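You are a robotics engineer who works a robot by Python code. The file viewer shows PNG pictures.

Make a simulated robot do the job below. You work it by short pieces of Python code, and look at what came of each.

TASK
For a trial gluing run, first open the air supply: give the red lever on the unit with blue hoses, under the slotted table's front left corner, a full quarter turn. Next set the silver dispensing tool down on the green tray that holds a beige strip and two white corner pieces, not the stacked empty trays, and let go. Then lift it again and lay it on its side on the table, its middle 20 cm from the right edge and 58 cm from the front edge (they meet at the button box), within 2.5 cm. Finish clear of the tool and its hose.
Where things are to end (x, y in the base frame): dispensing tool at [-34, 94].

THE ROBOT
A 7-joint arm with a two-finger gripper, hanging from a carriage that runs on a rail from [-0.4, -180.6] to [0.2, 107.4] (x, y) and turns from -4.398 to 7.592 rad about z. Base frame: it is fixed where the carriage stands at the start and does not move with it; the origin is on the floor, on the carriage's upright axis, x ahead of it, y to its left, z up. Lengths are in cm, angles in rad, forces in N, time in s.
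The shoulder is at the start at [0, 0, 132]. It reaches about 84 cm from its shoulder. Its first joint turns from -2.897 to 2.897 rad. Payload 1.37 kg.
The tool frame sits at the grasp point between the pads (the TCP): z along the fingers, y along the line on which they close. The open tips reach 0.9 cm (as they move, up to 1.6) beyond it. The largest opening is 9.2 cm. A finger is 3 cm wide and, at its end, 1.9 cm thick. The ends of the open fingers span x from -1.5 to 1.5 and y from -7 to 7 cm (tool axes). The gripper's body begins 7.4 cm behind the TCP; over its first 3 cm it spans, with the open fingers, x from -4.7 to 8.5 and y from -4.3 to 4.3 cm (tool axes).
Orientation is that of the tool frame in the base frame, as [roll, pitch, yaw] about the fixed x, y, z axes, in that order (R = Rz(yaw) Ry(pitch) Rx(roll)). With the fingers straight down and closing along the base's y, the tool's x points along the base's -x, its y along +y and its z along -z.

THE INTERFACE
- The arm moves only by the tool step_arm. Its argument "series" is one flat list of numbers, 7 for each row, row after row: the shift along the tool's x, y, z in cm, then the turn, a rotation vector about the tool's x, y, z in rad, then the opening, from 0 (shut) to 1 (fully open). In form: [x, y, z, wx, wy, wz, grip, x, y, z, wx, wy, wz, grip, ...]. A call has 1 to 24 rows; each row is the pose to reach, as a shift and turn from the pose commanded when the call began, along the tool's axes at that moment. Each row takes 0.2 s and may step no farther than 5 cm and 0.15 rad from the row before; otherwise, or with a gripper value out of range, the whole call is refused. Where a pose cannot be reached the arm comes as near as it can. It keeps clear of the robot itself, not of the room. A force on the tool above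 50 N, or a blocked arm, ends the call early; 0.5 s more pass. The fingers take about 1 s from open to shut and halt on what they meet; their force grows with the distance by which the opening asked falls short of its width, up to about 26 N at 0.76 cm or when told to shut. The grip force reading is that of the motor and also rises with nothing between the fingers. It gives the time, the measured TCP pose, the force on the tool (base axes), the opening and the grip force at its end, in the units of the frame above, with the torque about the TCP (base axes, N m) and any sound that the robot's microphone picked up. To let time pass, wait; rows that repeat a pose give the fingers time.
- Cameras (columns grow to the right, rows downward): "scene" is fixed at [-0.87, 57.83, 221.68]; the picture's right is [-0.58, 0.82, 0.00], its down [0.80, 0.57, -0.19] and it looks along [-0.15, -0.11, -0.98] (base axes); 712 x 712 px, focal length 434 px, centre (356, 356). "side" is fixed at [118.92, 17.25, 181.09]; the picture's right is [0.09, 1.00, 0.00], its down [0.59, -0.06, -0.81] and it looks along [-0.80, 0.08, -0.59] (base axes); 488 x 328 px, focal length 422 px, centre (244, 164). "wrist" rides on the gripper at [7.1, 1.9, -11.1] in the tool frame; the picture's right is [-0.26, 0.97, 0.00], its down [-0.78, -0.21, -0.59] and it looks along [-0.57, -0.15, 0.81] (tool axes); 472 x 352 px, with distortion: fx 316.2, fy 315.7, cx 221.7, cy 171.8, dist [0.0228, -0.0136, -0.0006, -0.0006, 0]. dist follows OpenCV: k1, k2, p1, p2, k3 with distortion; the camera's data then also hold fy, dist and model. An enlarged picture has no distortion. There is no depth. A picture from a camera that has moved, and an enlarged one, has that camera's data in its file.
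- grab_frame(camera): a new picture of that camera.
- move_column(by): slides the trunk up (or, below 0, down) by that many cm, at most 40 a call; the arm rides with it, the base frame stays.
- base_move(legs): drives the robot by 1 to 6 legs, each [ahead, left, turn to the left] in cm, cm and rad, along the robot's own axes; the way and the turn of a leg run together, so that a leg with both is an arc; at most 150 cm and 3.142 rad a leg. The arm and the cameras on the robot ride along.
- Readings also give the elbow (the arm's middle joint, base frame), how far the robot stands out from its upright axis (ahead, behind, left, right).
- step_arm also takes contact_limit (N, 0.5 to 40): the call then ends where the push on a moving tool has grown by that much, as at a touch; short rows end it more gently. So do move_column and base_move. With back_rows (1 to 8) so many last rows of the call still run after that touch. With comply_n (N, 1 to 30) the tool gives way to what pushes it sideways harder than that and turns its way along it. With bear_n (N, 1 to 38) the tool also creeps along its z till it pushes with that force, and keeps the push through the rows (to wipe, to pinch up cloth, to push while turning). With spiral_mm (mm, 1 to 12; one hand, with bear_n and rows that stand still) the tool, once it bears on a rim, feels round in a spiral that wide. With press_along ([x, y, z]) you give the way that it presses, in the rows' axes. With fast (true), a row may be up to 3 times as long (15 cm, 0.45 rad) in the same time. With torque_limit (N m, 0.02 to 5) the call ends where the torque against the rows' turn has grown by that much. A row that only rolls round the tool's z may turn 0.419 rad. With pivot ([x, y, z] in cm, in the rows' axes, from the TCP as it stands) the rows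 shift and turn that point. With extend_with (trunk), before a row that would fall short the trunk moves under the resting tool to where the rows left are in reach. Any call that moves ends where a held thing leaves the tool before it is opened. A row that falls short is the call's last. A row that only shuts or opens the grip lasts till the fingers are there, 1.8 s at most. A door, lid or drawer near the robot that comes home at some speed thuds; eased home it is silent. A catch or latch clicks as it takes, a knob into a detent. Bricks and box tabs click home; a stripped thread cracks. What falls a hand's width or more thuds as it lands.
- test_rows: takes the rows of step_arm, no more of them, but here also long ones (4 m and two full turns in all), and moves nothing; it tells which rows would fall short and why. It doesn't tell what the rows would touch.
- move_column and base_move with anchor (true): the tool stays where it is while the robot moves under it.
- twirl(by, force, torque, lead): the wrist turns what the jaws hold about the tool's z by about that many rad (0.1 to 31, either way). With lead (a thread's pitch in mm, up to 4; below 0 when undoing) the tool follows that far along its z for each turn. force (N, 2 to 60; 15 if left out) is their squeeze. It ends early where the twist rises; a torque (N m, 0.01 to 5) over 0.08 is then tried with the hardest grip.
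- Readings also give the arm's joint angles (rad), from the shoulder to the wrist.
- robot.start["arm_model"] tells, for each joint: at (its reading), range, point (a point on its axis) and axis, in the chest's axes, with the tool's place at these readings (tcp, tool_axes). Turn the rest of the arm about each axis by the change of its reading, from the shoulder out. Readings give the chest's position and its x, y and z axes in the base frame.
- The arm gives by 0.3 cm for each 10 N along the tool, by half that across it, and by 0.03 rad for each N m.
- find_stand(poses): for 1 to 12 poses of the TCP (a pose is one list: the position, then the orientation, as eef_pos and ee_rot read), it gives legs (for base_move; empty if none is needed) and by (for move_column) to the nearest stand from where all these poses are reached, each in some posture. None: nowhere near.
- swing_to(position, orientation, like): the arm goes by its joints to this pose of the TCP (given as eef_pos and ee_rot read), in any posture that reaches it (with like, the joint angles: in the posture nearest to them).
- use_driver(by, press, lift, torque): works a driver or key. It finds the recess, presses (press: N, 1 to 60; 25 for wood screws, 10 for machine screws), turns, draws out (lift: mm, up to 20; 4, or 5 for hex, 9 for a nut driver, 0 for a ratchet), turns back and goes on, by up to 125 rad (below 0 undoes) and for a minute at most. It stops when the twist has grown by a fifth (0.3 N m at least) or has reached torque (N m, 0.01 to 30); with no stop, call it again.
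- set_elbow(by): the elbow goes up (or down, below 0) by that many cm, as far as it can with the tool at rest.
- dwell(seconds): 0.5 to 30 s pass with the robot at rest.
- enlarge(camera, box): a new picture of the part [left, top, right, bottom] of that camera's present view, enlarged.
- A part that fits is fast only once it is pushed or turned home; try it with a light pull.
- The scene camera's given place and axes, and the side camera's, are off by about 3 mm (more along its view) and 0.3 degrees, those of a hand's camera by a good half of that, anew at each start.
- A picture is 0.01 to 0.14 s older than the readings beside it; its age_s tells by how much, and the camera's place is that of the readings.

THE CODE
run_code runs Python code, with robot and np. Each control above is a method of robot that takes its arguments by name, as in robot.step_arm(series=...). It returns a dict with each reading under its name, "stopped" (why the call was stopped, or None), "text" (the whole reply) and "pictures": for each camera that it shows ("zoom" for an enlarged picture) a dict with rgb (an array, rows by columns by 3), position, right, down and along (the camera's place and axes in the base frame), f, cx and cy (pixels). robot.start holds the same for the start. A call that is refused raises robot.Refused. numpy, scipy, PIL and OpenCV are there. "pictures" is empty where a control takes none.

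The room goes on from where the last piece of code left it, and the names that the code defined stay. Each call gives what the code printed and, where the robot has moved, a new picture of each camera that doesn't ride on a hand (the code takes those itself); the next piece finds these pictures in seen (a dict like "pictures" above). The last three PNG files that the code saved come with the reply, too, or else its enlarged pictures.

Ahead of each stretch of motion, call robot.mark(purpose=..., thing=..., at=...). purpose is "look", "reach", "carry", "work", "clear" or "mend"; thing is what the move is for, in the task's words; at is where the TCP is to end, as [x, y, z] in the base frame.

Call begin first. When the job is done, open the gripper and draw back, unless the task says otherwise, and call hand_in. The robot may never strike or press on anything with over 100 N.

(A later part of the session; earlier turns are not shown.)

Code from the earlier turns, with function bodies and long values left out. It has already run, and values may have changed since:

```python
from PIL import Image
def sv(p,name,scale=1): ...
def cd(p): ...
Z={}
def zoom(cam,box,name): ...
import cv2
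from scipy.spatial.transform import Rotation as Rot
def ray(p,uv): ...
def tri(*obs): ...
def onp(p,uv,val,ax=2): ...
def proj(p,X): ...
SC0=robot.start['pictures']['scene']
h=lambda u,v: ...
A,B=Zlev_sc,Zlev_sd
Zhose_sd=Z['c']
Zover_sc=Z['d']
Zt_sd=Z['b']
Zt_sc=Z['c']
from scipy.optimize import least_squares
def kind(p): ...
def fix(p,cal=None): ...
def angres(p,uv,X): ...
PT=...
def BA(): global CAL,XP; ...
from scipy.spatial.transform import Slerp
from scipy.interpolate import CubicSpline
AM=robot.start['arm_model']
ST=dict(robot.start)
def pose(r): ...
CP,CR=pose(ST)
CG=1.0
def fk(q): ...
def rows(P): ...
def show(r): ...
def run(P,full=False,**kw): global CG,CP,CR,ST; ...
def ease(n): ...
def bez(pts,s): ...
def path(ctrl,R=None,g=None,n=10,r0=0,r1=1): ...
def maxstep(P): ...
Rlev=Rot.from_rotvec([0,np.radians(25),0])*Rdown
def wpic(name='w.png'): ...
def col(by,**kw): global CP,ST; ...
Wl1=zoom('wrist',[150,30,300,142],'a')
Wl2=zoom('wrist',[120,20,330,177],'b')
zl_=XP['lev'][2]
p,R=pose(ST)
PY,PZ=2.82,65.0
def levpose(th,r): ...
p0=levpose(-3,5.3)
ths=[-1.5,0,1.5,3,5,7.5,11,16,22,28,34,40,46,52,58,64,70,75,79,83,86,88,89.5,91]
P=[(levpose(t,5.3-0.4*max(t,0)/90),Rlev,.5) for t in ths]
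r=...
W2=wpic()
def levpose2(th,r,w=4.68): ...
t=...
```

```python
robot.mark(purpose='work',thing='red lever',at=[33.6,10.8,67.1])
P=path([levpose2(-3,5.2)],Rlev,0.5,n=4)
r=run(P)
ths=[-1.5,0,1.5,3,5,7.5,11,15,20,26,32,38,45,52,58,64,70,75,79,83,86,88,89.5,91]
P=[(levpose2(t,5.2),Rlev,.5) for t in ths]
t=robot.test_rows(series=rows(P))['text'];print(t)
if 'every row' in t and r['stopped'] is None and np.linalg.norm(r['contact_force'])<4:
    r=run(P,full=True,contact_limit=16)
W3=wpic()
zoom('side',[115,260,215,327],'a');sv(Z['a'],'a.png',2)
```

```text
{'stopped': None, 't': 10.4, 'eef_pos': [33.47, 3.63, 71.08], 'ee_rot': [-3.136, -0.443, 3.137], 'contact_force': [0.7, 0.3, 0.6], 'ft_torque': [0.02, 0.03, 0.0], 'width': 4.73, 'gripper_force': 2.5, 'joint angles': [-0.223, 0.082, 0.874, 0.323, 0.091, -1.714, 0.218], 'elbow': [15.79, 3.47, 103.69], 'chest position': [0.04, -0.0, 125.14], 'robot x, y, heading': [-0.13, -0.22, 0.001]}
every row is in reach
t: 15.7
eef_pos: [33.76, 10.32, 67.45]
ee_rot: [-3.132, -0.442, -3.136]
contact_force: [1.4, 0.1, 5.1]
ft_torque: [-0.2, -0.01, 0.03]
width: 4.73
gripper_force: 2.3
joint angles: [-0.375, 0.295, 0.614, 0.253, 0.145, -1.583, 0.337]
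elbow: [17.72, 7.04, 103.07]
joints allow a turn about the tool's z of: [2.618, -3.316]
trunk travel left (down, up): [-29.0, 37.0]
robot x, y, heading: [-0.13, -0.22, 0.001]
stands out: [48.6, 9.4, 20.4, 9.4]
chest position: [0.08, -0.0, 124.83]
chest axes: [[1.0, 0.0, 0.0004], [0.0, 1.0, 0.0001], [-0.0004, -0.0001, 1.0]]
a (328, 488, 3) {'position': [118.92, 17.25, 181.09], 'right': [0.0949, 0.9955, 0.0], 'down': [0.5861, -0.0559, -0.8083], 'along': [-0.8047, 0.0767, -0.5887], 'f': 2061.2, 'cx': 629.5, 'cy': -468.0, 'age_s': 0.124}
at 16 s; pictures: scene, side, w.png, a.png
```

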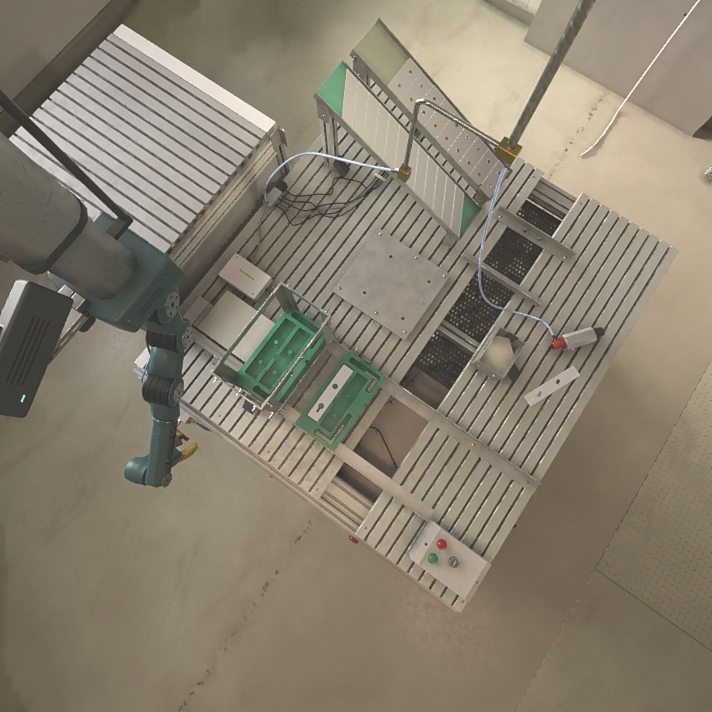

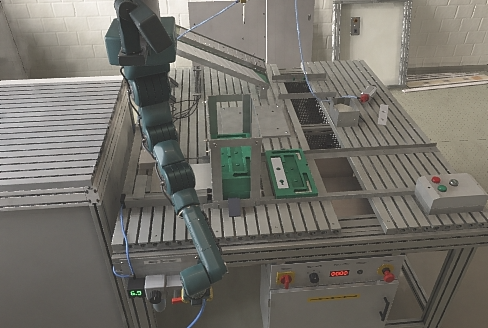

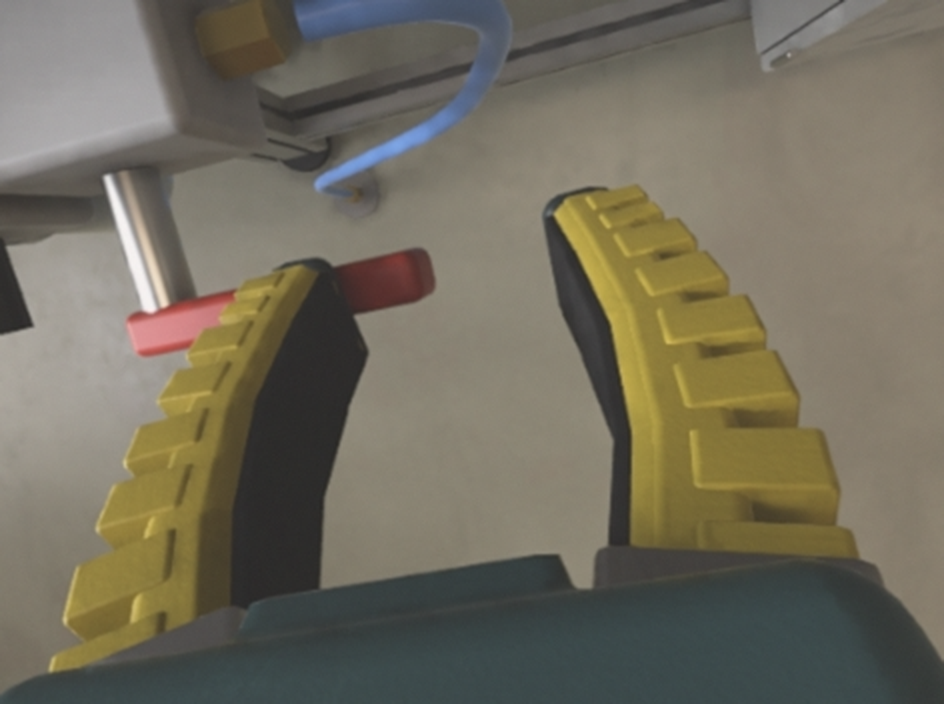

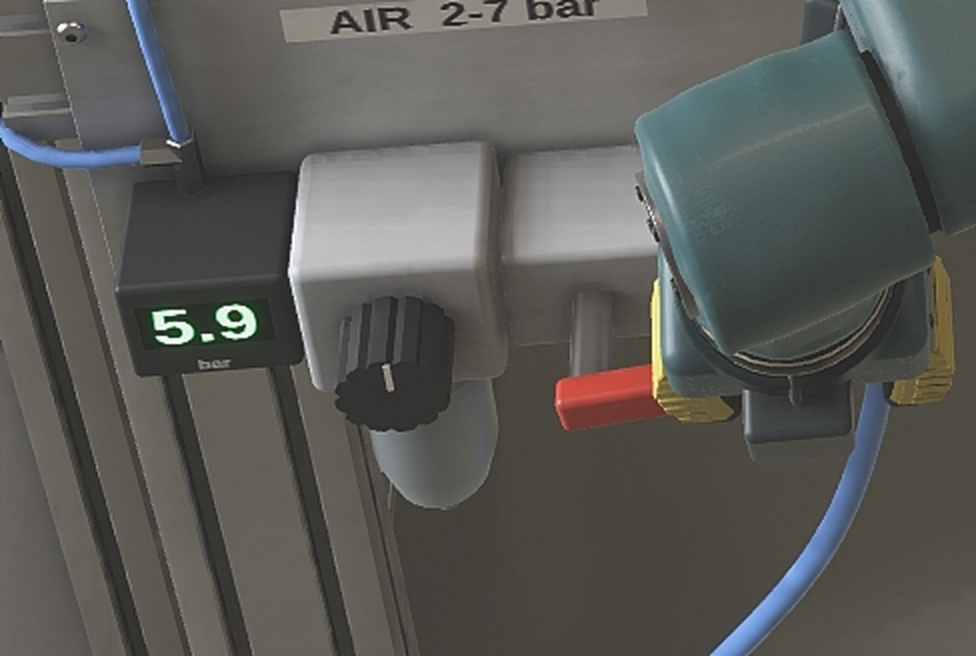

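```python
a_,b_=onp(fix(Z['a']),h(568,430),33.2,0),onp(fix(Z['a']),h(662,415),33.2,0)
print('angle',np.degrees(np.arctan2(b_[1]-a_[1],b_[2]-a_[2])))
P=[(CP+[0,0,-0.1*i],Rlev,.5) for i in range(1,16)]
r=run(P,full=True,contact_limit=8)
W4=wpic()
zoom('side',[150,275,215,319],'a');sv(Z['a'],'a.png',2)
```

```text
angle 83.23689453939377
t: 18.0
eef_pos: [33.58, 10.26, 66.89]
ee_rot: [-3.126, -0.444, -3.139]
contact_force: [1.1, 0.6, 2.3]
ft_torque: [-0.03, 0.02, -0.01]
width: 4.67
gripper_force: 1.9
joint angles: [-0.377, 0.333, 0.564, 0.243, 0.143, -1.564, 0.34]
elbow: [18.36, 7.37, 103.17]
joints allow a turn about the tool's z of: [2.618, -3.316]
trunk travel left (down, up): [-28.8, 37.2]
robot x, y, heading: [-0.13, -0.22, 0.001]
stands out: [48.6, 9.4, 20.6, 9.4]
chest position: [0.07, 0.01, 124.83]
chest axes: [[1.0, 0.0, 0.0003], [0.0, 1.0, 0.0002], [-0.0003, -0.0002, 1.0]]
stopped in row 9: the force on the tool changed by as much as was asked; the commanded pose now lies on the row's line, as far along as the tool got
a (328, 488, 3) {'position': [118.92, 17.25, 181.09], 'right': [0.0949, 0.9955, 0.0], 'down': [0.5861, -0.0559, -0.8083], 'along': [-0.8047, 0.0767, -0.5887], 'f': 3148.7, 'cx': 702.5, 'cy': -827.5, 'age_s': 0.129}
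at 18 s; pictures: scene, side, w.png, a.png
```

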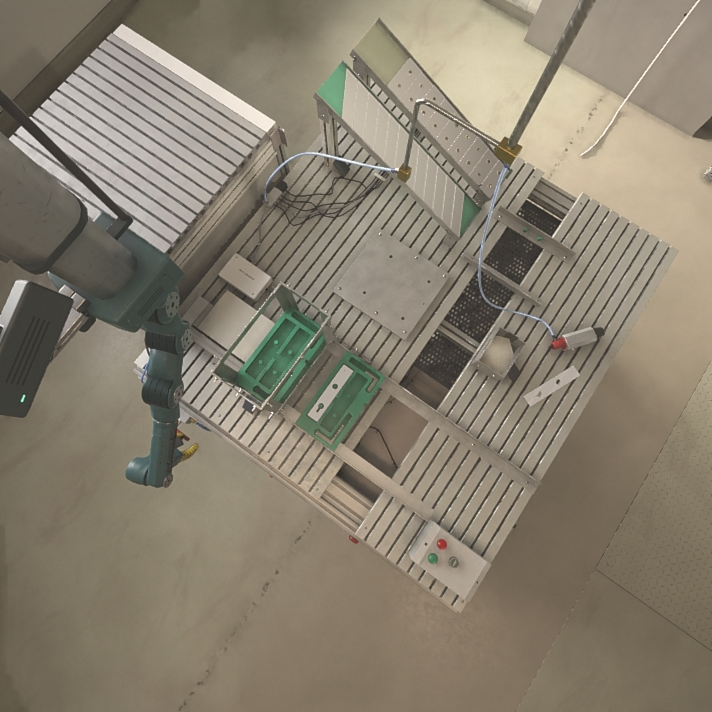

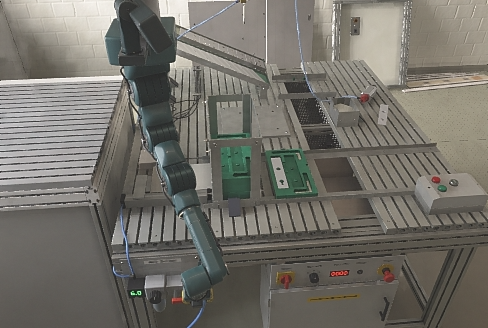

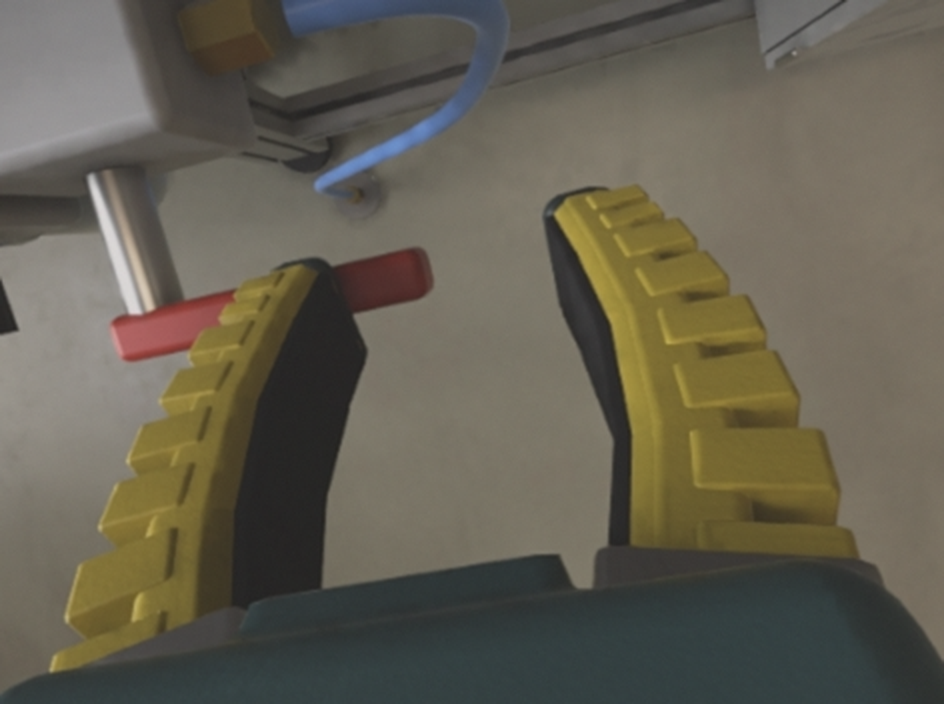

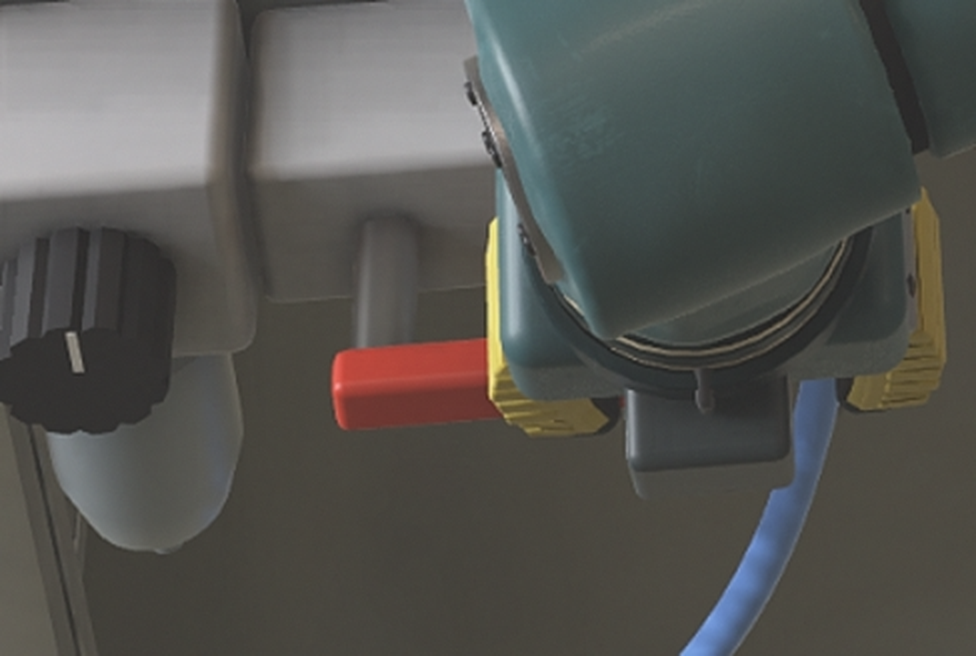

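```python
a_,b_=onp(fix(Z['a']),h(346,430),33.2,0),onp(fix(Z['a']),h(498,418),33.2,0)
print('angle',np.degrees(np.arctan2(b_[1]-a_[1],b_[2]-a_[2])))
F=fix(Zt_sc);G=fix(Zt_sd)
print('tip',onp(F,(36,458),82.6),'end',onp(F,(640,288),82.6))
for z in [85.1]:
    print('top face sc',[onp(F,u,z) for u in [(218,354),(253,442),(523,260),(559,352)]])
    print('top face sd',[onp(G,h(*u),z) for u in [(392,281),(512,308),(543,116),(655,143)]])
print([tri((F,a),(G,h(*b))) for a,b in [((218,354),(392,281)),((253,442),(512,308)),((523,260),(543,116)),((559,352),(655,143)),((87,324),(253,384)),((305,480),(597,378))]])
sb=tri((fix(Zover_sc),(56,280)),(fix(Zhose_sd),h(211,10)));print('small brass',sb)
print('elbow',onp(fix(Zover_sc),(92,95),sb[0][0],0),'block',onp(fix(Zover_sc),(306,215),sb[0][0],0),'hose top',onp(fix(Zover_sc),(299,255),sb[0][0],0))
# hose by matching curves
hs=np.array([(299,255),(285,290),(268,340),(252,400),(241,460),(236,510),(241,550),(262,578),(300,593),(345,605),(380,617),(402,637),(412,657)],float)
hd=np.array([(466,-150),(467,0),(472,100),(482,200),(497,290),(512,360),(532,420),(555,465),(575,484),(605,492),(640,488),(690,475),(725,471),(765,475)],float)/2
def dens(a,n=600):
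    d=np.r_[0,np.cumsum(np.linalg.norm(np.diff(a,axis=0),axis=1))];return CubicSpline(d,a)(np.linspace(0,d[-1],n))
HS=dens(hs)
f1,f2=fix(Zover_sc),fix(Zhose_sd)
for u in hd:
    res=[tri((f1,a),(f2,u)) for a in HS[::3]]
    e=np.array([x[1][0] for x in res])
    print((u*2),[ (res[i][0].round(1).tolist(),e[i]) for i in range(len(e)) if e[i]<.6 and e[i]<=e[max(i-1,0)] and e[i]<=e[min(i+1,len(e)-1)]])
```

```text
angle 90.52563460645764
tip [-62.43  92.86  82.6 ] end [-77.82 105.39  82.6 ]
top face sc [array([-67.28,  95.1 ,  85.1 ]), array([-65.52,  97.32,  85.1 ]), array([-75.16, 101.21,  85.1 ]), array([-73.28, 103.5 ,  85.1 ])]
top face sd [array([-66.94,  94.84,  85.1 ]), array([-65.32,  97.13,  85.1 ]), array([-75.03, 101.22,  85.1 ]), array([-73.33, 103.37,  85.1 ])]
[(array([-67.43,  95.11,  84.84]), [0.07, 0.07]), (array([-65.61,  97.32,  84.94]), [0.05, 0.05]), (array([-75.2 , 101.26,  85.02]), [0.03, 0.03]), (array([-73.29, 103.43,  85.12]), [0.07, 0.07]), (array([-67.02,  91.99,  82.57]), [0.03, 0.03]), (array([-66.61, 100.01,  82.5 ]), [0.05, 0.05])]
small brass (array([-54.65,  33.56, 134.27]), [0.02, 0.02])
elbow [-54.65  33.66 157.02] block [-54.65  51.58 157.76] hose top [-54.65  52.52 153.99]
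[ 466. -150.] [([-53.5, 53.6, 146.1], np.float64(0.01))]
[467.   0.] [([-55.7, 55.0, 134.2], np.float64(0.02))]
[472. 100.] [([-56.9, 56.3, 125.5], np.float64(0.04))]
[482. 200.] [([-58.0, 58.0, 116.3], np.float64(0.0))]
[497. 290.] [([-58.6, 60.1, 107.5], np.float64(0.03))]
[512. 360.] [([-59.2, 62.3, 100.3], np.float64(0.05))]
[532. 420.] [([-60.4, 65.1, 93.4], np.float64(0.02))]
[555. 465.] [([-62.1, 68.3, 87.6], np.float64(0.06))]
[575. 484.] [([-63.6, 71.0, 84.6], np.float64(0.07))]
[605. 492.] [([-65.6, 74.8, 82.4], np.float64(0.01))]
[640. 488.] [([-67.3, 79.0, 81.8], np.float64(0.0))]
[690. 475.] [([-69.1, 84.8, 82.0], np.float64(0.01))]
[725. 471.] [([-68.9, 88.3, 82.4], np.float64(0.07))]
[765. 475.] [([-66.9, 92.0, 82.8], np.float64(0.02))]
at 18 s; pictures: none, as the robot has not moved
```

```python
TILT=np.radians(42)
def Rgrip(az,t=None):
    t=TILT if t is None else t
    n=np.array([np.cos(np.radians(az)),np.sin(np.radians(az)),0])  # nozzle direction
    z=-n*np.sin(t)+np.array([0,0,-np.cos(t)]);x=-n*np.cos(t)+np.array([0,0,np.sin(t)])
    return Rot.from_matrix(np.array([x,np.cross(z,x),z]).T)
def nd(az): return np.array([np.cos(np.radians(az)),np.sin(np.radians(az)),0])
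lo,hi=np.array(AM['range']).T
def ik(p,R,chest,head,q0):
    H=Rot.from_rotvec([0,0,head]);pl=H.inv().apply(np.array(p)-chest);Rl=H.inv()*R
    q0=np.clip(q0,lo+1e-3,hi-1e-3)
    def f(q):
        P_,M=fk(q);return np.r_[P_[-1]-pl,30*(Rl.inv()*Rot.from_matrix(M)).as_rotvec(),0.05*(q-q0)]
    s=least_squares(f,q0,bounds=(lo,hi));P_,_=fk(s.x)
    W=H.apply(P_)+chest
    d=W[4]-W[3];fe=W[3]+d/np.linalg.norm(d)*0
    return s.x,W,np.linalg.norm(s.fun[:6])
def forearm_end(q,chest,head):
    q2=np.array(q,float);a,_=fk(q2);q2[4]+=np.pi;b,_=fk(q2)
    return Rot.from_rotvec([0,0,head]).apply((a[5]+b[5])/2)+chest
AZ0=-38.5;C0=np.array([-70.38,99.28,82.5])
G0=C0-0.6*nd(AZ0)+[0,0,.5];R0=Rgrip(AZ0)
PRE=G0-11*R0.apply([0,0,1])+[0,0,1.5]
HEAD=2.8;YC=90.
q=np.array([-.3,.9,.6,.6,-.5,-1.2,-2.3])
for nm,p,R,zs in [('pre',PRE,R0,110),('grasp',G0,R0,110),('mid',[-38,72,110],Rgrip(-15),137),('above tray',[-9,47,100],Rgrip(12),137),('tray',[-9,47,86.5],Rgrip(12),137),('above goal',[-34.6,93.6,100],Rgrip(-65),137),('goal',[-34.6,93.6,83],Rgrip(-65),137)]:
    ch=np.array([0,YC,zs]);q,W,e=ik(p,R,ch,HEAD,q)
    print(nm,round(e,2),q.round(2),'\n   j3',W[2].round(1),'j4',W[3].round(1),'j5',W[4].round(1),'fe',forearm_end(q,ch,HEAD).round(1),'w',W[5].round(1))
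H=Rot.from_rotvec([0,0,-HEAD]);TP=H.apply(PRE-[0,YC,110])+[0,0,124.85];TR=H*R0
print(TP)
c1=CP+[2.5,0.5,8]
print(robot.test_rows(series=rows([(c1,CR,.5),(TP,TR,.9)]))['text'])
```

```text
pre 0.0 [-0.52  0.72  0.64  0.61 -0.53 -1.45 -2.37] 
   j3 [-10.1  88.2  98.3] j4 [-25.9  85.4  98.5] j5 [-35.7  83.7  98.8] fe [-53.7  80.5 106.4] w [-53.4  85.8 109.2]
grasp 0.0 [-0.42  1.12  0.1   0.3  -0.57 -1.02 -2.21] 
   j3 [-14.   88.9 103.2] j4 [-29.8  87.6 101.2] j5 [-38.9  86.9  97.3] fe [-58.6  85.3  96.3] w [-59.2  90.4  99.6]
mid 0.0 [-1.24 -0.05  0.48  1.79 -0.68 -1.81 -2.29] 
   j3 [  0.5  90.6 121.4] j4 [ -5.5  83.1 108.7] j5 [-11.5  75.7 111.6] fe [-21.4  63.4 123.5] w [-23.6  68.1 126.6]
above tray 0.0 [-2.16  0.15  0.27  1.4  -0.75 -1.78 -1.71] 
   j3 [  0.6  87.7 121.6] j4 [  2.9  78.4 108.8] j5 [  5.4  68.8 107.7] fe [ 10.1  50.2 112.6] w [  5.6  50.1 116.6]
tray 0.0 [-2.16  0.22  0.07  1.09 -0.74 -1.46 -1.42] 
   j3 [  0.9  86.7 121.8] j4 [  2.8  79.  107.9] j5 [  4.9  70.8 102.7] fe [ 9.7 51.9 99.1] w [  5.6  50.1 103.1]
above goal 0.0 [-0.82 -0.2   0.33  1.77 -0.77 -1.84 -1.76] 
   j3 [  2.8  91.5 121.7] j4 [ -2.   89.  106.7] j5 [-10.8  84.3 106.3] fe [-27.5  75.6 112.6] w [-28.3  80.1 116.6]
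goal 0.0 [-0.83 -0.11  0.08  1.37 -0.74 -1.43 -1.37] 
   j3 [  1.6  90.8 121.5] j4 [ -1.1  89.4 105.8] j5 [ -8.4  85.6 100.2] fe [-25.4  76.6  95.6] w [-28.3  80.1  99.6]
[ 63.02742612  17.02561165 107.52459308]
every row is in reach
at 18 s; pictures: scene, side
```

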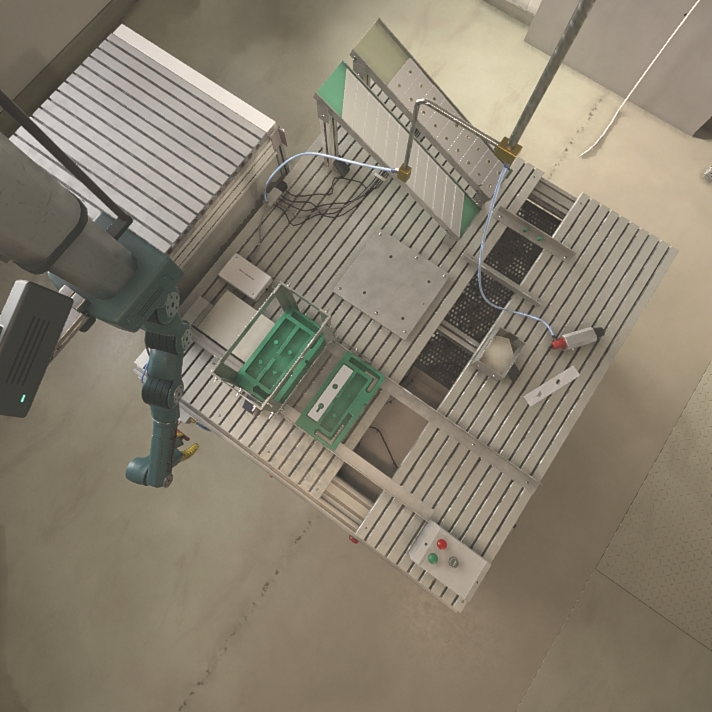

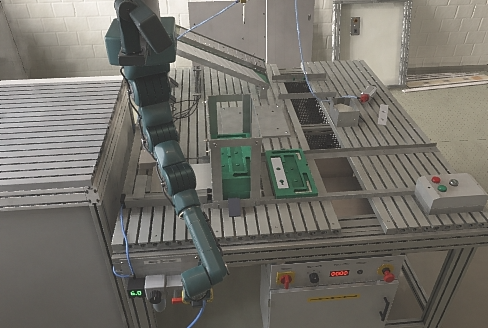

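```python
robot.mark(purpose='clear',thing='red lever',at=[33.6,10.3,74.9])
r=col(8)
CP,CR=pose(r)
zs=r['chest position'][2]
TP=H.apply(PRE-[0,YC,110])+[0,0,zs]
def trap(n,k=4):
    v=np.array([min(i+1,k,n-i) for i in range(n)],float);return np.cumsum(v)/v.sum()
def path2(ctrl,R,g,n,k=4,r0=0,r1=1):
    sl=Slerp([0,1],Rot.concatenate([CR,R]))
    return [(bez([CP]+list(ctrl),s),sl(float(np.clip((s-r0)/(r1-r0),0,1))),CG+(g-CG)*s) for s in trap(n,k)]
P=path2([TP],TR,0.9,22)
t=robot.test_rows(series=rows(P))['text'];print(maxstep(P),t)
q=np.array(r['joint angles'])
for p,R,g in P[::3]:
    q,W,e=ik(p,R,np.array([0,0,zs]),0,q);print(round(e,2),q.round(2),W[3].round(0),W[5].round(0),p.round(0))
if 'every row' in t and r['stopped'] is None:
    robot.mark(purpose='reach',thing='silver dispensing tool',at=[float(round(x,1)) for x in G0])
    r=run(P,full=True)
    print((fk(r['joint angles'])[0]+r['chest position']).round(1))
zoom('side',[115,260,215,327],'a');sv(Z['a'],'a.png',2)
```

```text
{'stopped': None, 't': 19.5, 'eef_pos': [33.47, 10.25, 74.7], 'ee_rot': [-3.139, -0.443, -3.135], 'contact_force': [-0.2, -0.8, 0.5], 'ft_torque': [-0.03, -0.01, 0.01], 'width': 4.74, 'gripper_force': 2.3, 'joint angles': [-0.37, 0.309, 0.602, 0.232, 0.15, -1.562, 0.33], 'elbow': [17.96, 7.02, 110.72], 'chest position': [-0.03, 0.06, 132.51], 'robot x, y, heading': [-0.13, -0.22, 0.001]}
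(np.float64(2.66), 0.148) every row is in reach
0.0 [-0.38  0.32  0.6   0.23  0.14 -1.58  0.31] [ 18.   7. 111.] [43. 11. 95.] [34. 10. 75.]
0.0 [-0.45  0.49  0.52  0.19 -0.01 -1.67  0.09] [ 20.  10. 114.] [ 46.  16. 100.] [37. 11. 80.]
0.0 [-0.53  0.66  0.46  0.14 -0.22 -1.73 -0.24] [ 22.  13. 117.] [ 48.  21. 106.] [42. 12. 86.]
0.0 [-0.59  0.71  0.53  0.1  -0.43 -1.73 -0.62] [ 22.  14. 119.] [ 48.  25. 111.] [47. 13. 93.]
0.0 [-0.61  0.66  0.7   0.11 -0.61 -1.67 -1.06] [ 21.  15. 120.] [ 48.  27. 117.] [51. 14. 99.]
0.0 [-0.6   0.6   0.87  0.13 -0.69 -1.54 -1.52] [ 20.  14. 122.] [ 47.  26. 123.] [ 56.  15. 106.]
0.0 [-0.55  0.62  0.99  0.13 -0.63 -1.38 -2.02] [ 21.  13. 124.] [ 48.  24. 129.] [ 61.  16. 112.]
0.0 [-0.52  0.68  1.    0.12 -0.55 -1.3  -2.28] [ 22.  12. 126.] [ 49.  22. 132.] [ 63.  17. 115.]
t: 24.4
eef_pos: [63.07, 17.0, 115.18]
ee_rot: [3.134, -0.737, -0.327]
contact_force: [-0.5, -1.0, 0.7]
ft_torque: [0.01, -0.04, 0.0]
width: 8.16
gripper_force: 1.1
joint angles: [-0.52, 0.677, 0.949, 0.194, -0.552, -1.326, -2.292]
elbow: [22.09, 12.25, 125.06]
joints allow a turn about the tool's z of: [5.411, -0.698]
trunk travel left (down, up): [-36.8, 29.2]
robot x, y, heading: [-0.13, -0.22, 0.001]
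stands out: [66.7, 9.4, 32.2, 9.4]
chest position: [-0.04, 0.06, 132.51]
chest axes: [[1.0, 0.0, -0.0001], [0.0, 1.0, 0.0], [0.0001, 0.0, 1.0]]
[[-0.000e+00  1.000e-01  1.423e+02]
 [-0.000e+00  1.000e-01  1.325e+02]
 [ 8.400e+00  4.900e+00  1.204e+02]
 [ 2.180e+01  1.260e+01  1.247e+02]
 [ 3.040e+01  1.750e+01  1.236e+02]
 [ 4.890e+01  2.220e+01  1.316e+02]
 [ 5.330e+01  2.060e+01  1.264e+02]
 [ 6.300e+01  1.720e+01  1.150e+02]]
a (328, 488, 3) {'position': [118.92, 17.25, 181.09], 'right': [0.0949, 0.9955, 0.0], 'down': [0.5861, -0.0559, -0.8083], 'along': [-0.8047, 0.0767, -0.5887], 'f': 2061.2, 'cx': 629.5, 'cy': -468.0, 'age_s': 0.12}
at 24 s; pictures: scene, side, a.png
```

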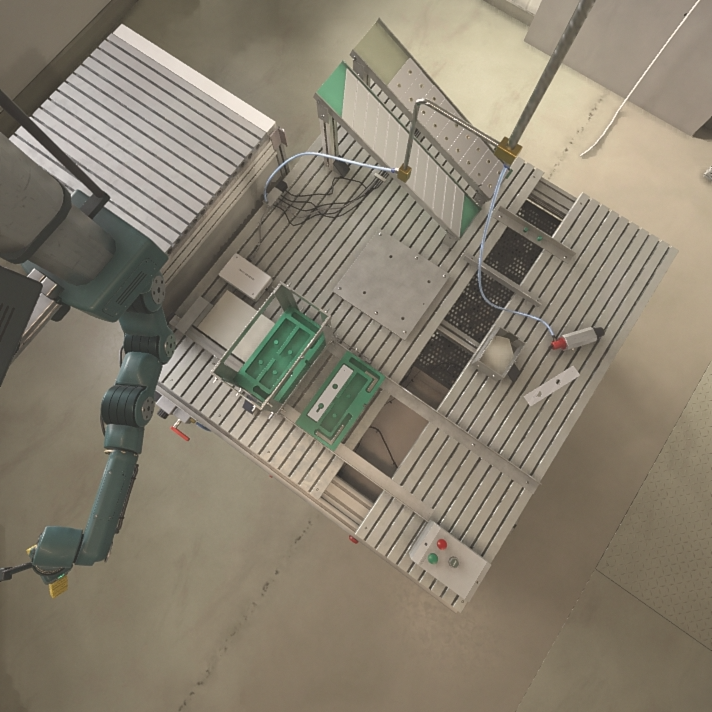

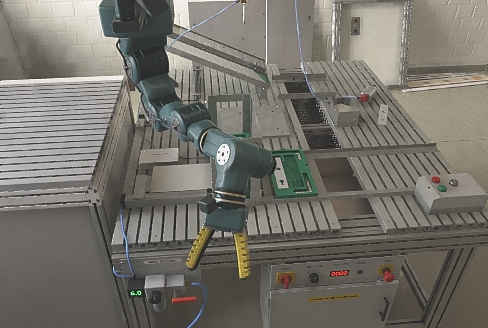

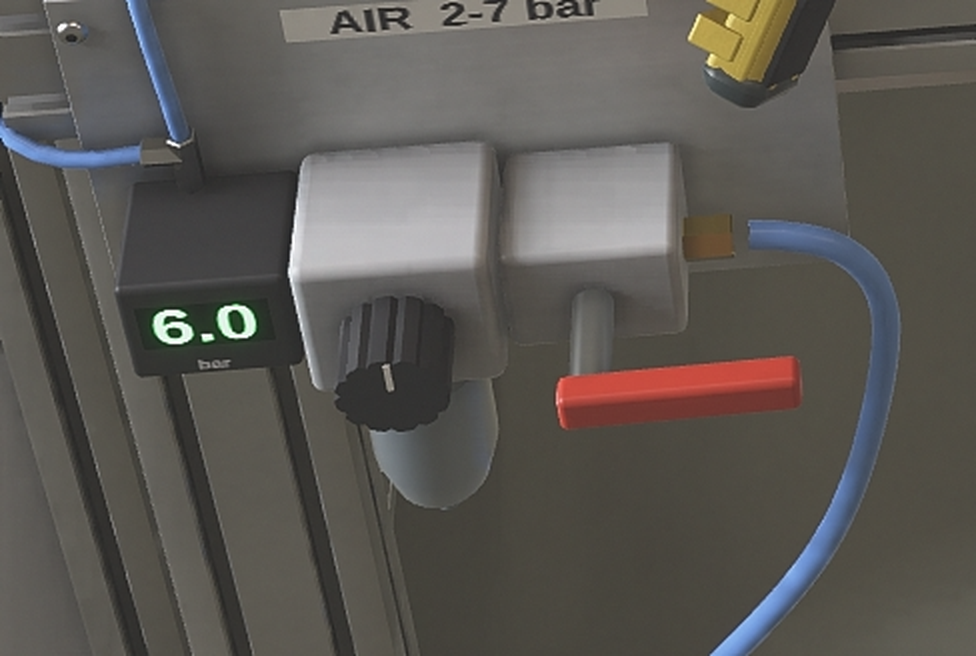

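```python
a_,b_=onp(fix(Z['a']),h(568,430),33.2,0),onp(fix(Z['a']),h(795,409),33.2,0)
print('angle',np.degrees(np.arctan2(b_[1]-a_[1],b_[2]-a_[2])))
im=np.ascontiguousarray(np.array(seen['scene']['rgb']).astype(np.uint8))
for az in range(15,181,10):
    for rad,z,c in [(70,113,(255,0,0)),(62,137,(0,0,255))]:
        u=proj(fix(SC0),np.array([0,YC,z])+rad*nd(az));cv2.circle(im,(int(u[0]),int(u[1])),3,c,-1)
Image.fromarray(im).save('a.png')
```

```text
angle 89.23508176903344
at 24 s; pictures: a.png
```

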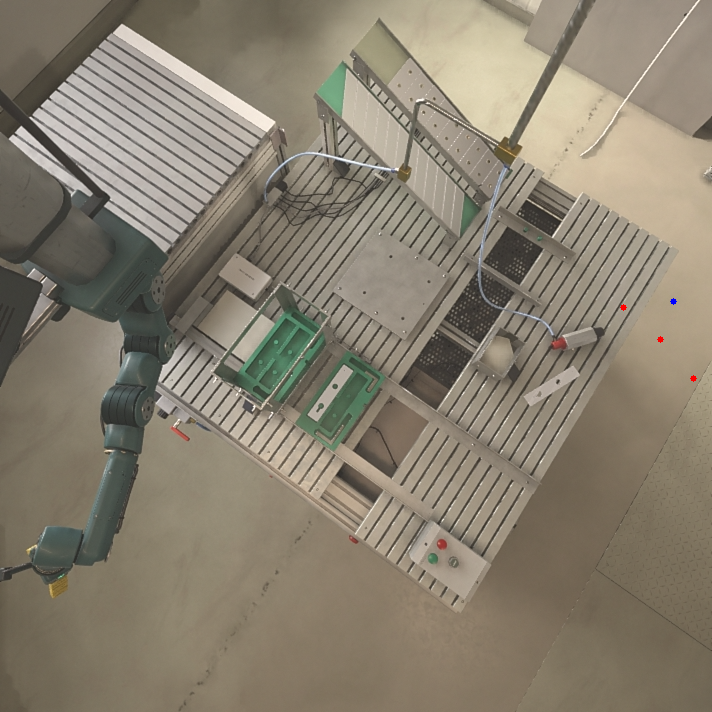

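```python
print([proj(fix(SC0),np.array([0,YC,0])+72*nd(az)).tolist() for az in (15,45,75,105,135)])
r=robot.base_move(legs=[[0.28,90.2,0],[0,0,HEAD]]);ST=r;print(r['text'])
CP,CR=pose(r)
W5=wpic()
```

```text
[[356.1, 631.2], [436.2, 638.9], [506.8, 601.9], [546.8, 533.2], [547.1, 454.7]]
t: 35.5
eef_pos: [-65.09, 93.91, 115.27]
ee_rot: [3.136, -0.739, 2.486]
contact_force: [1.3, -0.3, 0.9]
ft_torque: [-0.04, 0.01, 0.02]
width: 8.16
gripper_force: 0.7
joint angles: [-0.52, 0.679, 0.948, 0.192, -0.553, -1.325, -2.29]
elbow: [-24.37, 85.09, 125.08]
trunk travel left (down, up): [-36.5, 29.5]
robot x, y, heading: [0.04, 89.89, 2.819]
stands out: [66.8, 9.4, 32.2, 9.4]
chest position: [0.09, 89.94, 132.67]
chest axes: [[-0.9478, 0.3189, 0.0], [-0.3189, -0.9478, 0.0001], [0.0, 0.0001, 1.0]]
at 36 s; pictures: scene, side, w.png
```

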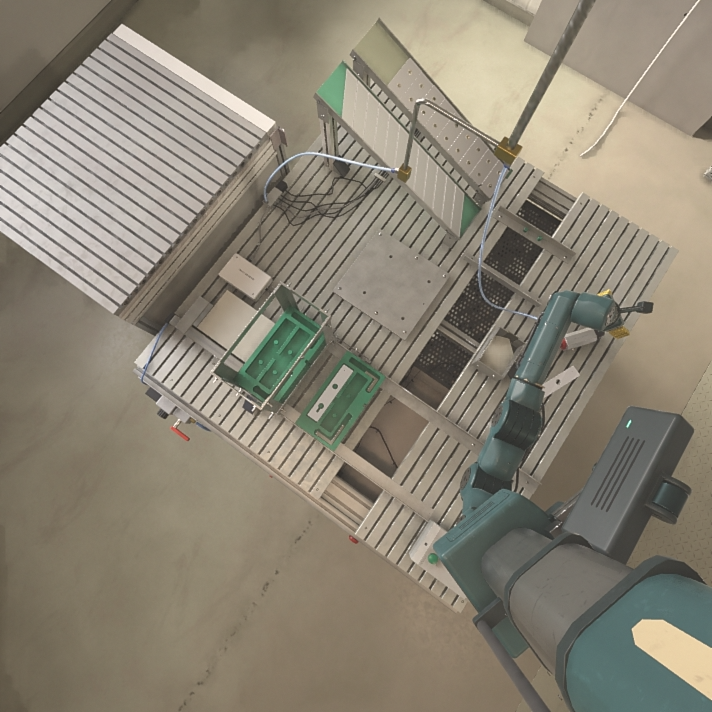

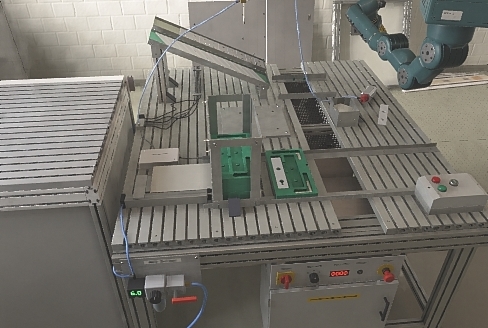

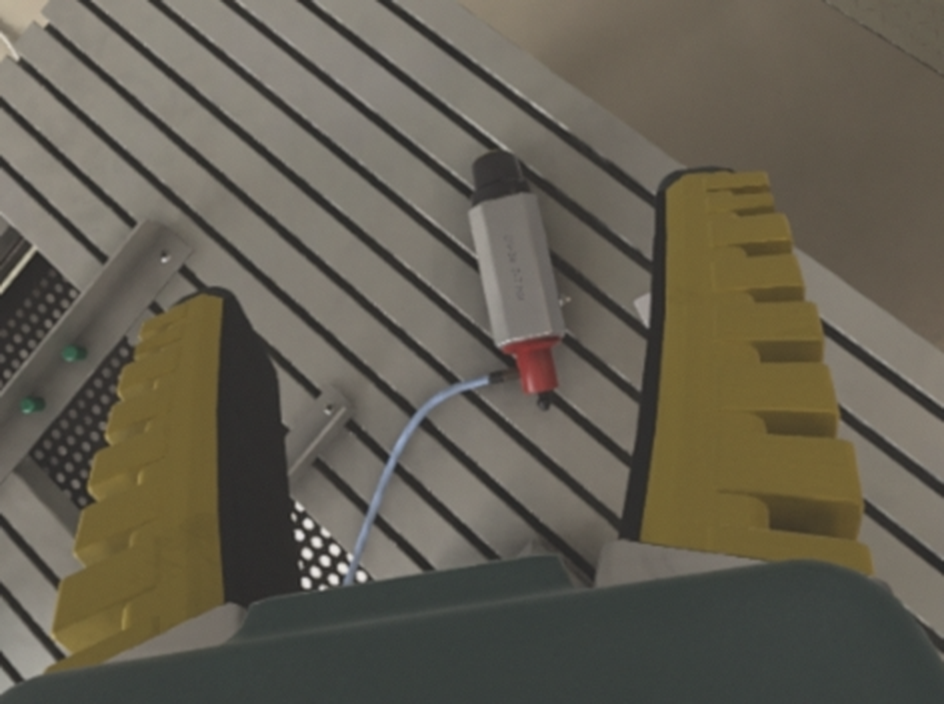

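```python
Wt1=zoom('wrist',[160,65,360,214],'a');sv(Wt1,'a.png',2)
r=col(-21)
W6=wpic()
def toolpts(C,az):
    n=nd(az);l=nd(az+90);k=np.array([0,0,1.])
    return [C+a*n+b*l+2.5*k for a,b in [(5,1.45),(5,-1.45),(-5,-1.45),(-5,1.45)]]+[C+10.2*n,C-9.6*n]
def overlay(p,pts,name,s=2):
    im=cv2.resize(np.array(p['rgb']).astype(np.uint8),None,fx=s,fy=s,interpolation=cv2.INTER_CUBIC)
    for X in pts:
        u=proj(fix(p),X)*s;cv2.circle(im,(int(round(u[0])),int(round(u[1]))),3,(0,255,0),1)
    Image.fromarray(im).save(name)
overlay(Wt1,toolpts(C0,AZ0),'a.png');overlay(W6,toolpts(C0,AZ0),'w.png')
```

```text
a (351, 472, 3) {'position': [-62.26, 94.08, 128.29], 'right': [0.7448, 0.6452, -0.1705], 'down': [0.64, -0.7629, -0.0907], 'along': [-0.1886, -0.0416, -0.9812], 'f': 745.2, 'cx': 146.1, 'cy': 251.2, 'age_s': 0.103}
{'stopped': None, 't': 38.9, 'eef_pos': [-65.02, 93.97, 94.32], 'ee_rot': [3.136, -0.737, 2.486], 'contact_force': [-0.4, -0.7, -0.8], 'ft_torque': [0.0, 0.01, 0.01], 'width': 8.16, 'gripper_force': 1.3, 'joint angles': [-0.52, 0.675, 0.929, 0.218, -0.552, -1.328, -2.293], 'elbow': [-24.54, 85.04, 103.89], 'chest position': [0.15, 90.06, 111.94], 'robot x, y, heading': [0.04, 89.89, 2.819]}
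at 39 s; pictures: scene, side, a.png, w.png
```

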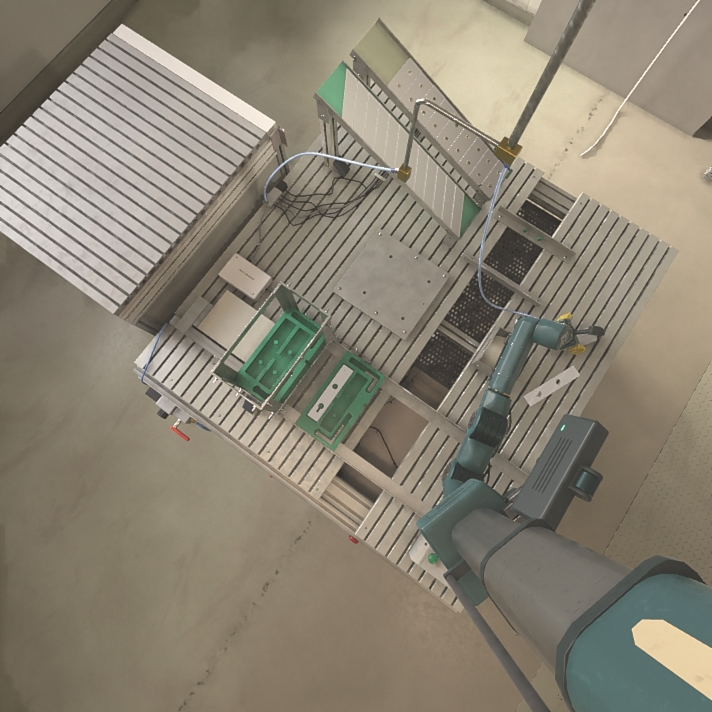

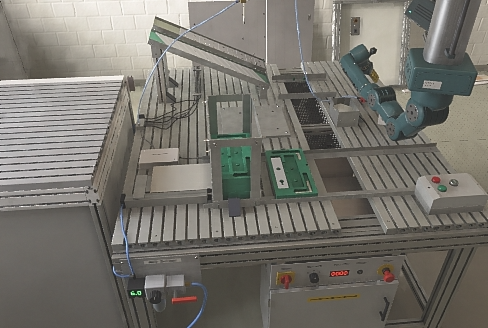

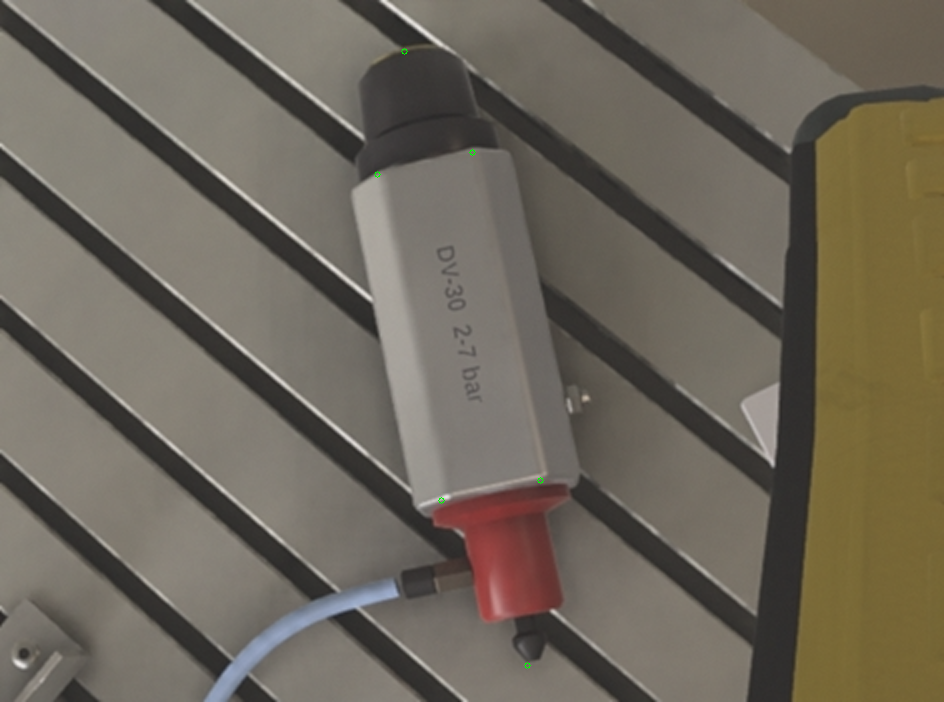

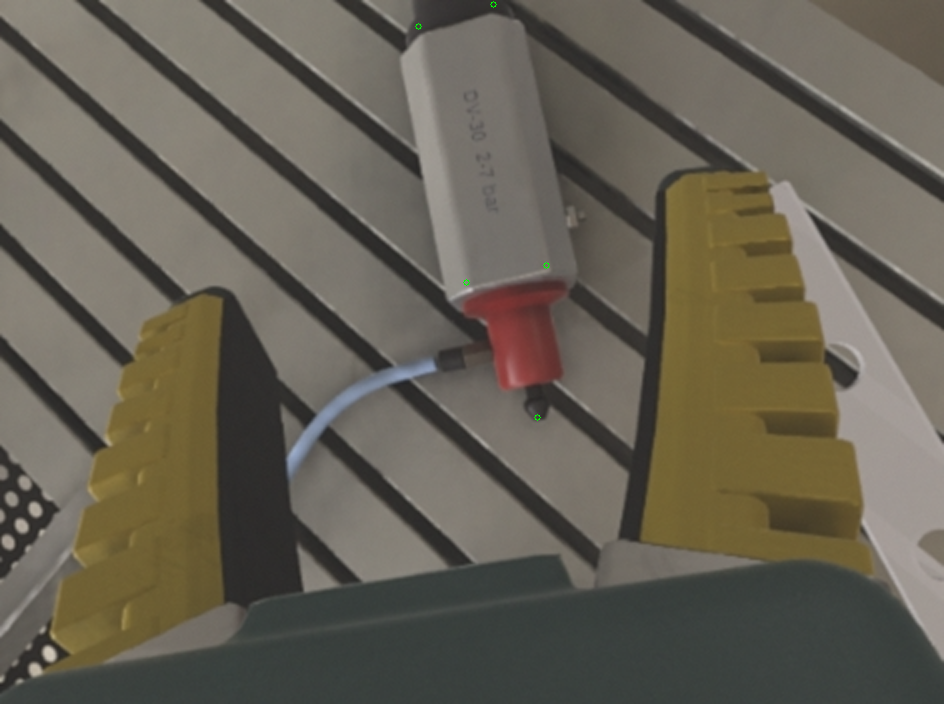

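```python
P=path([G0-3*R0.apply([0,0,1])+[0,0,2],G0],R0,0.9,n=9)
t=robot.test_rows(series=rows(P))['text'];print(maxstep(P),t)
if 'every row' in t:
    r=run(P)
    print(G0)
W7=wpic();overlay(W7,toolpts(C0,AZ0),'w.png')
zoom('side',[320,65,410,125],'a');sv(Z['a'],'a.png',2)
```

```text
(np.float64(2.48), 0.002) every row is in reach
{'stopped': None, 't': 41.2, 'eef_pos': [-70.93, 99.68, 82.89], 'ee_rot': [3.14, -0.737, 2.473], 'contact_force': [0.0, 0.4, -0.1], 'ft_torque': [0.02, 0.02, 0.0], 'width': 8.16, 'gripper_force': 0.7, 'joint angles': [-0.401, 1.21, 0.052, 0.113, -0.627, -0.892, -2.115], 'elbow': [-30.46, 87.68, 105.05], 'chest position': [0.14, 90.06, 111.95], 'robot x, y, heading': [0.04, 89.89, 2.819]}
[-70.84956489  99.65350878  83.        ]
a (328, 488, 3) {'position': [118.92, 17.25, 181.09], 'right': [0.0949, 0.9955, 0.0], 'down': [0.5861, -0.0559, -0.8083], 'along': [-0.8047, 0.0767, -0.5887], 'f': 2290.2, 'cx': -412.1, 'cy': 538.1, 'age_s': 0.118}
at 41 s; pictures: scene, side, w.png, a.png
```

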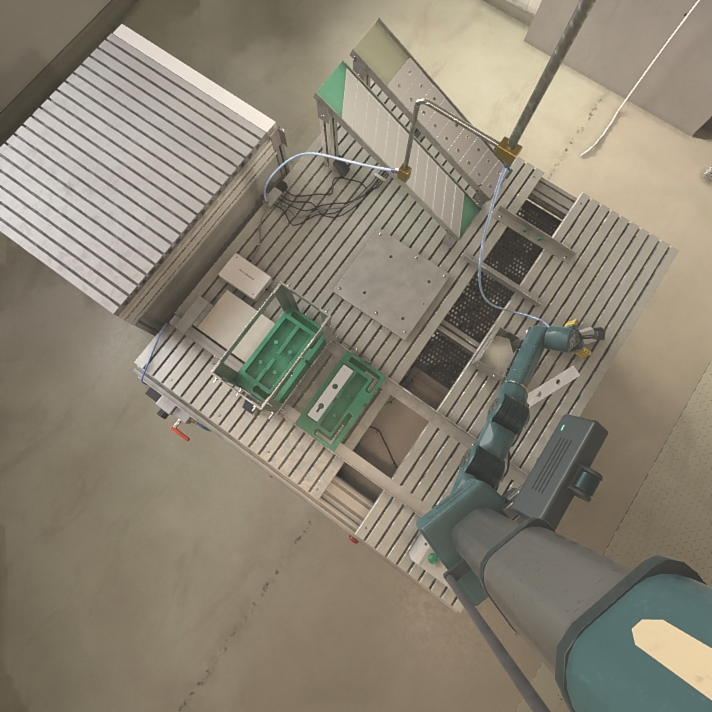

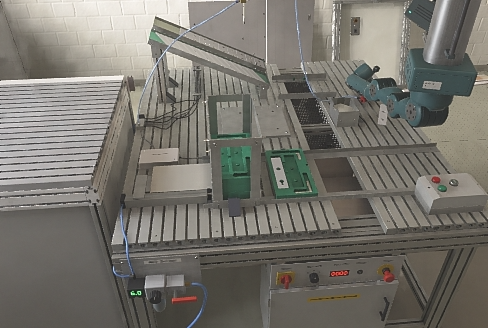

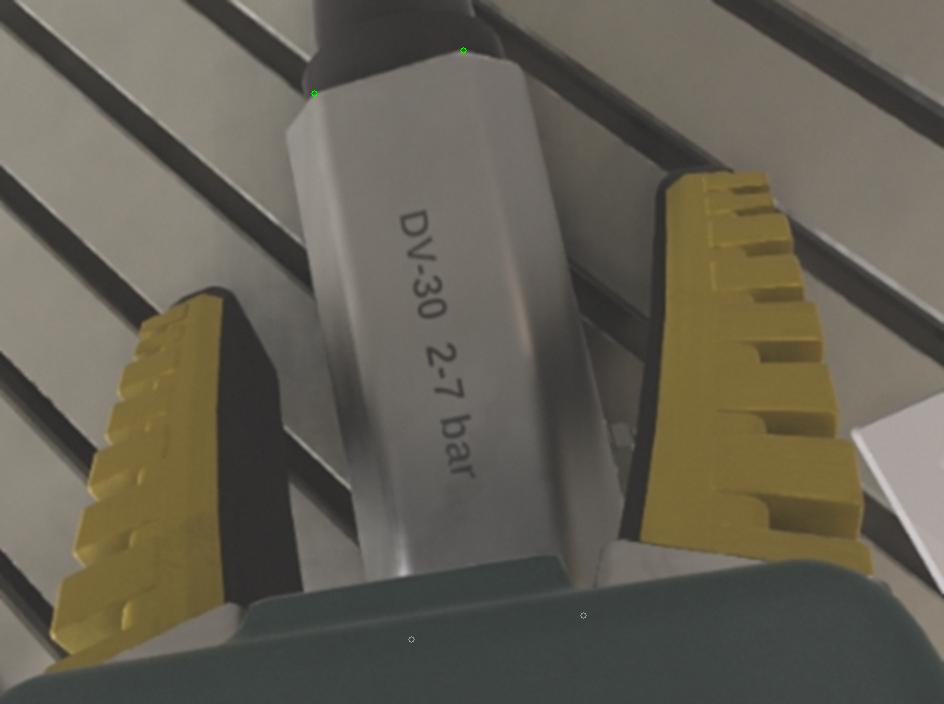

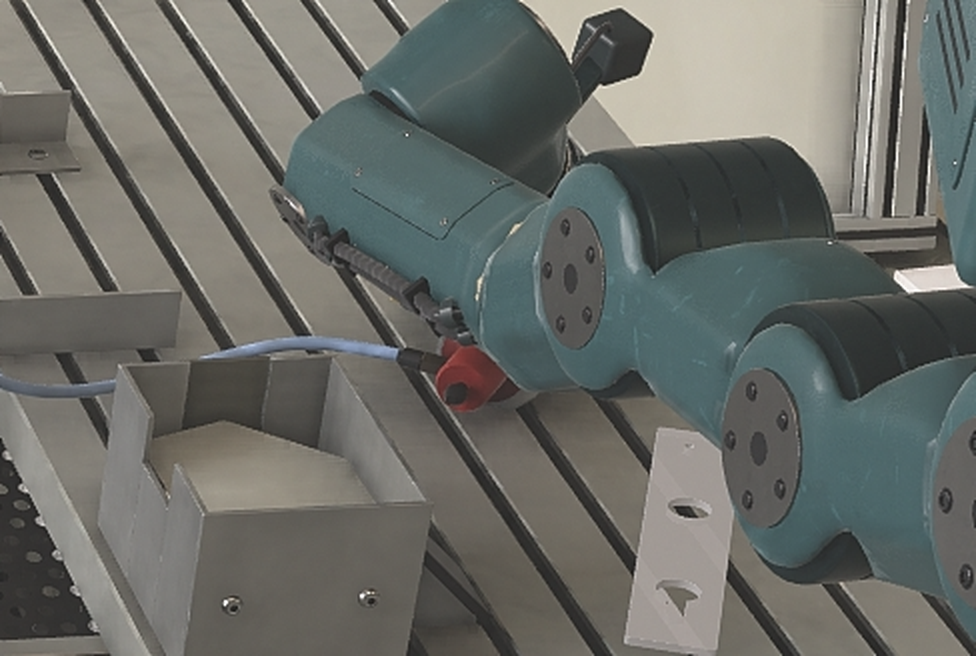

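```python
r=run([(CP,CR,0.0)])
GP,GR=pose(r)
W8=wpic('a.png')
if 4.4<r['width']<5.3:
    robot.mark(purpose='carry',thing='silver dispensing tool',at=[-9.5,47.0,86.3])
    r=col(26)
    print(r['text'])
W9=wpic('w.png')
```

```text
{'stopped': None, 't': 42.3, 'eef_pos': [-70.94, 99.68, 82.94], 'ee_rot': [-3.14, -0.729, 2.47], 'contact_force': [2.7, -0.4, 3.0], 'ft_torque': [-0.06, -0.14, 0.0], 'width': 4.7, 'gripper_force': 27.1, 'joint angles': [-0.401, 1.234, 0.023, 0.115, -0.62, -0.892, -2.117], 'elbow': [-30.48, 87.62, 105.1], 'chest position': [0.16, 90.07, 111.95], 'robot x, y, heading': [0.05, 89.89, 2.819]}
{'stopped': None, 't': 46.5, 'eef_pos': [-70.75, 99.62, 108.64], 'ee_rot': [3.141, -0.729, 2.473], 'contact_force': [0.1, -0.4, -4.7], 'ft_torque': [0.01, 0.01, -0.01], 'width': 4.7, 'gripper_force': 26.7, 'joint angles': [-0.401, 1.199, 0.106, 0.066, -0.62, -0.894, -2.119], 'elbow': [-30.07, 87.71, 130.91], 'chest position': [0.15, 90.08, 137.43], 'robot x, y, heading': [0.04, 89.89, 2.819]}
t: 46.5
eef_pos: [-70.75, 99.62, 108.64]
ee_rot: [3.141, -0.729, 2.473]
contact_force: [0.1, -0.4, -4.7]
ft_torque: [0.01, 0.01, -0.01]
width: 4.7
gripper_force: 26.7
joint angles: [-0.401, 1.199, 0.106, 0.066, -0.62, -0.894, -2.119]
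elbow: [-30.07, 87.71, 130.91]
trunk travel left (down, up): [-41.8, 24.2]
robot x, y, heading: [0.04, 89.89, 2.819]
stands out: [73.6, 9.4, 28.3, 9.4]
chest position: [0.15, 90.08, 137.43]
chest axes: [[-0.9476, 0.3195, -0.0003], [-0.3195, -0.9476, -0.0001], [-0.0003, 0.0, 1.0]]
at 46 s; pictures: scene, side, a.png, w.png
```

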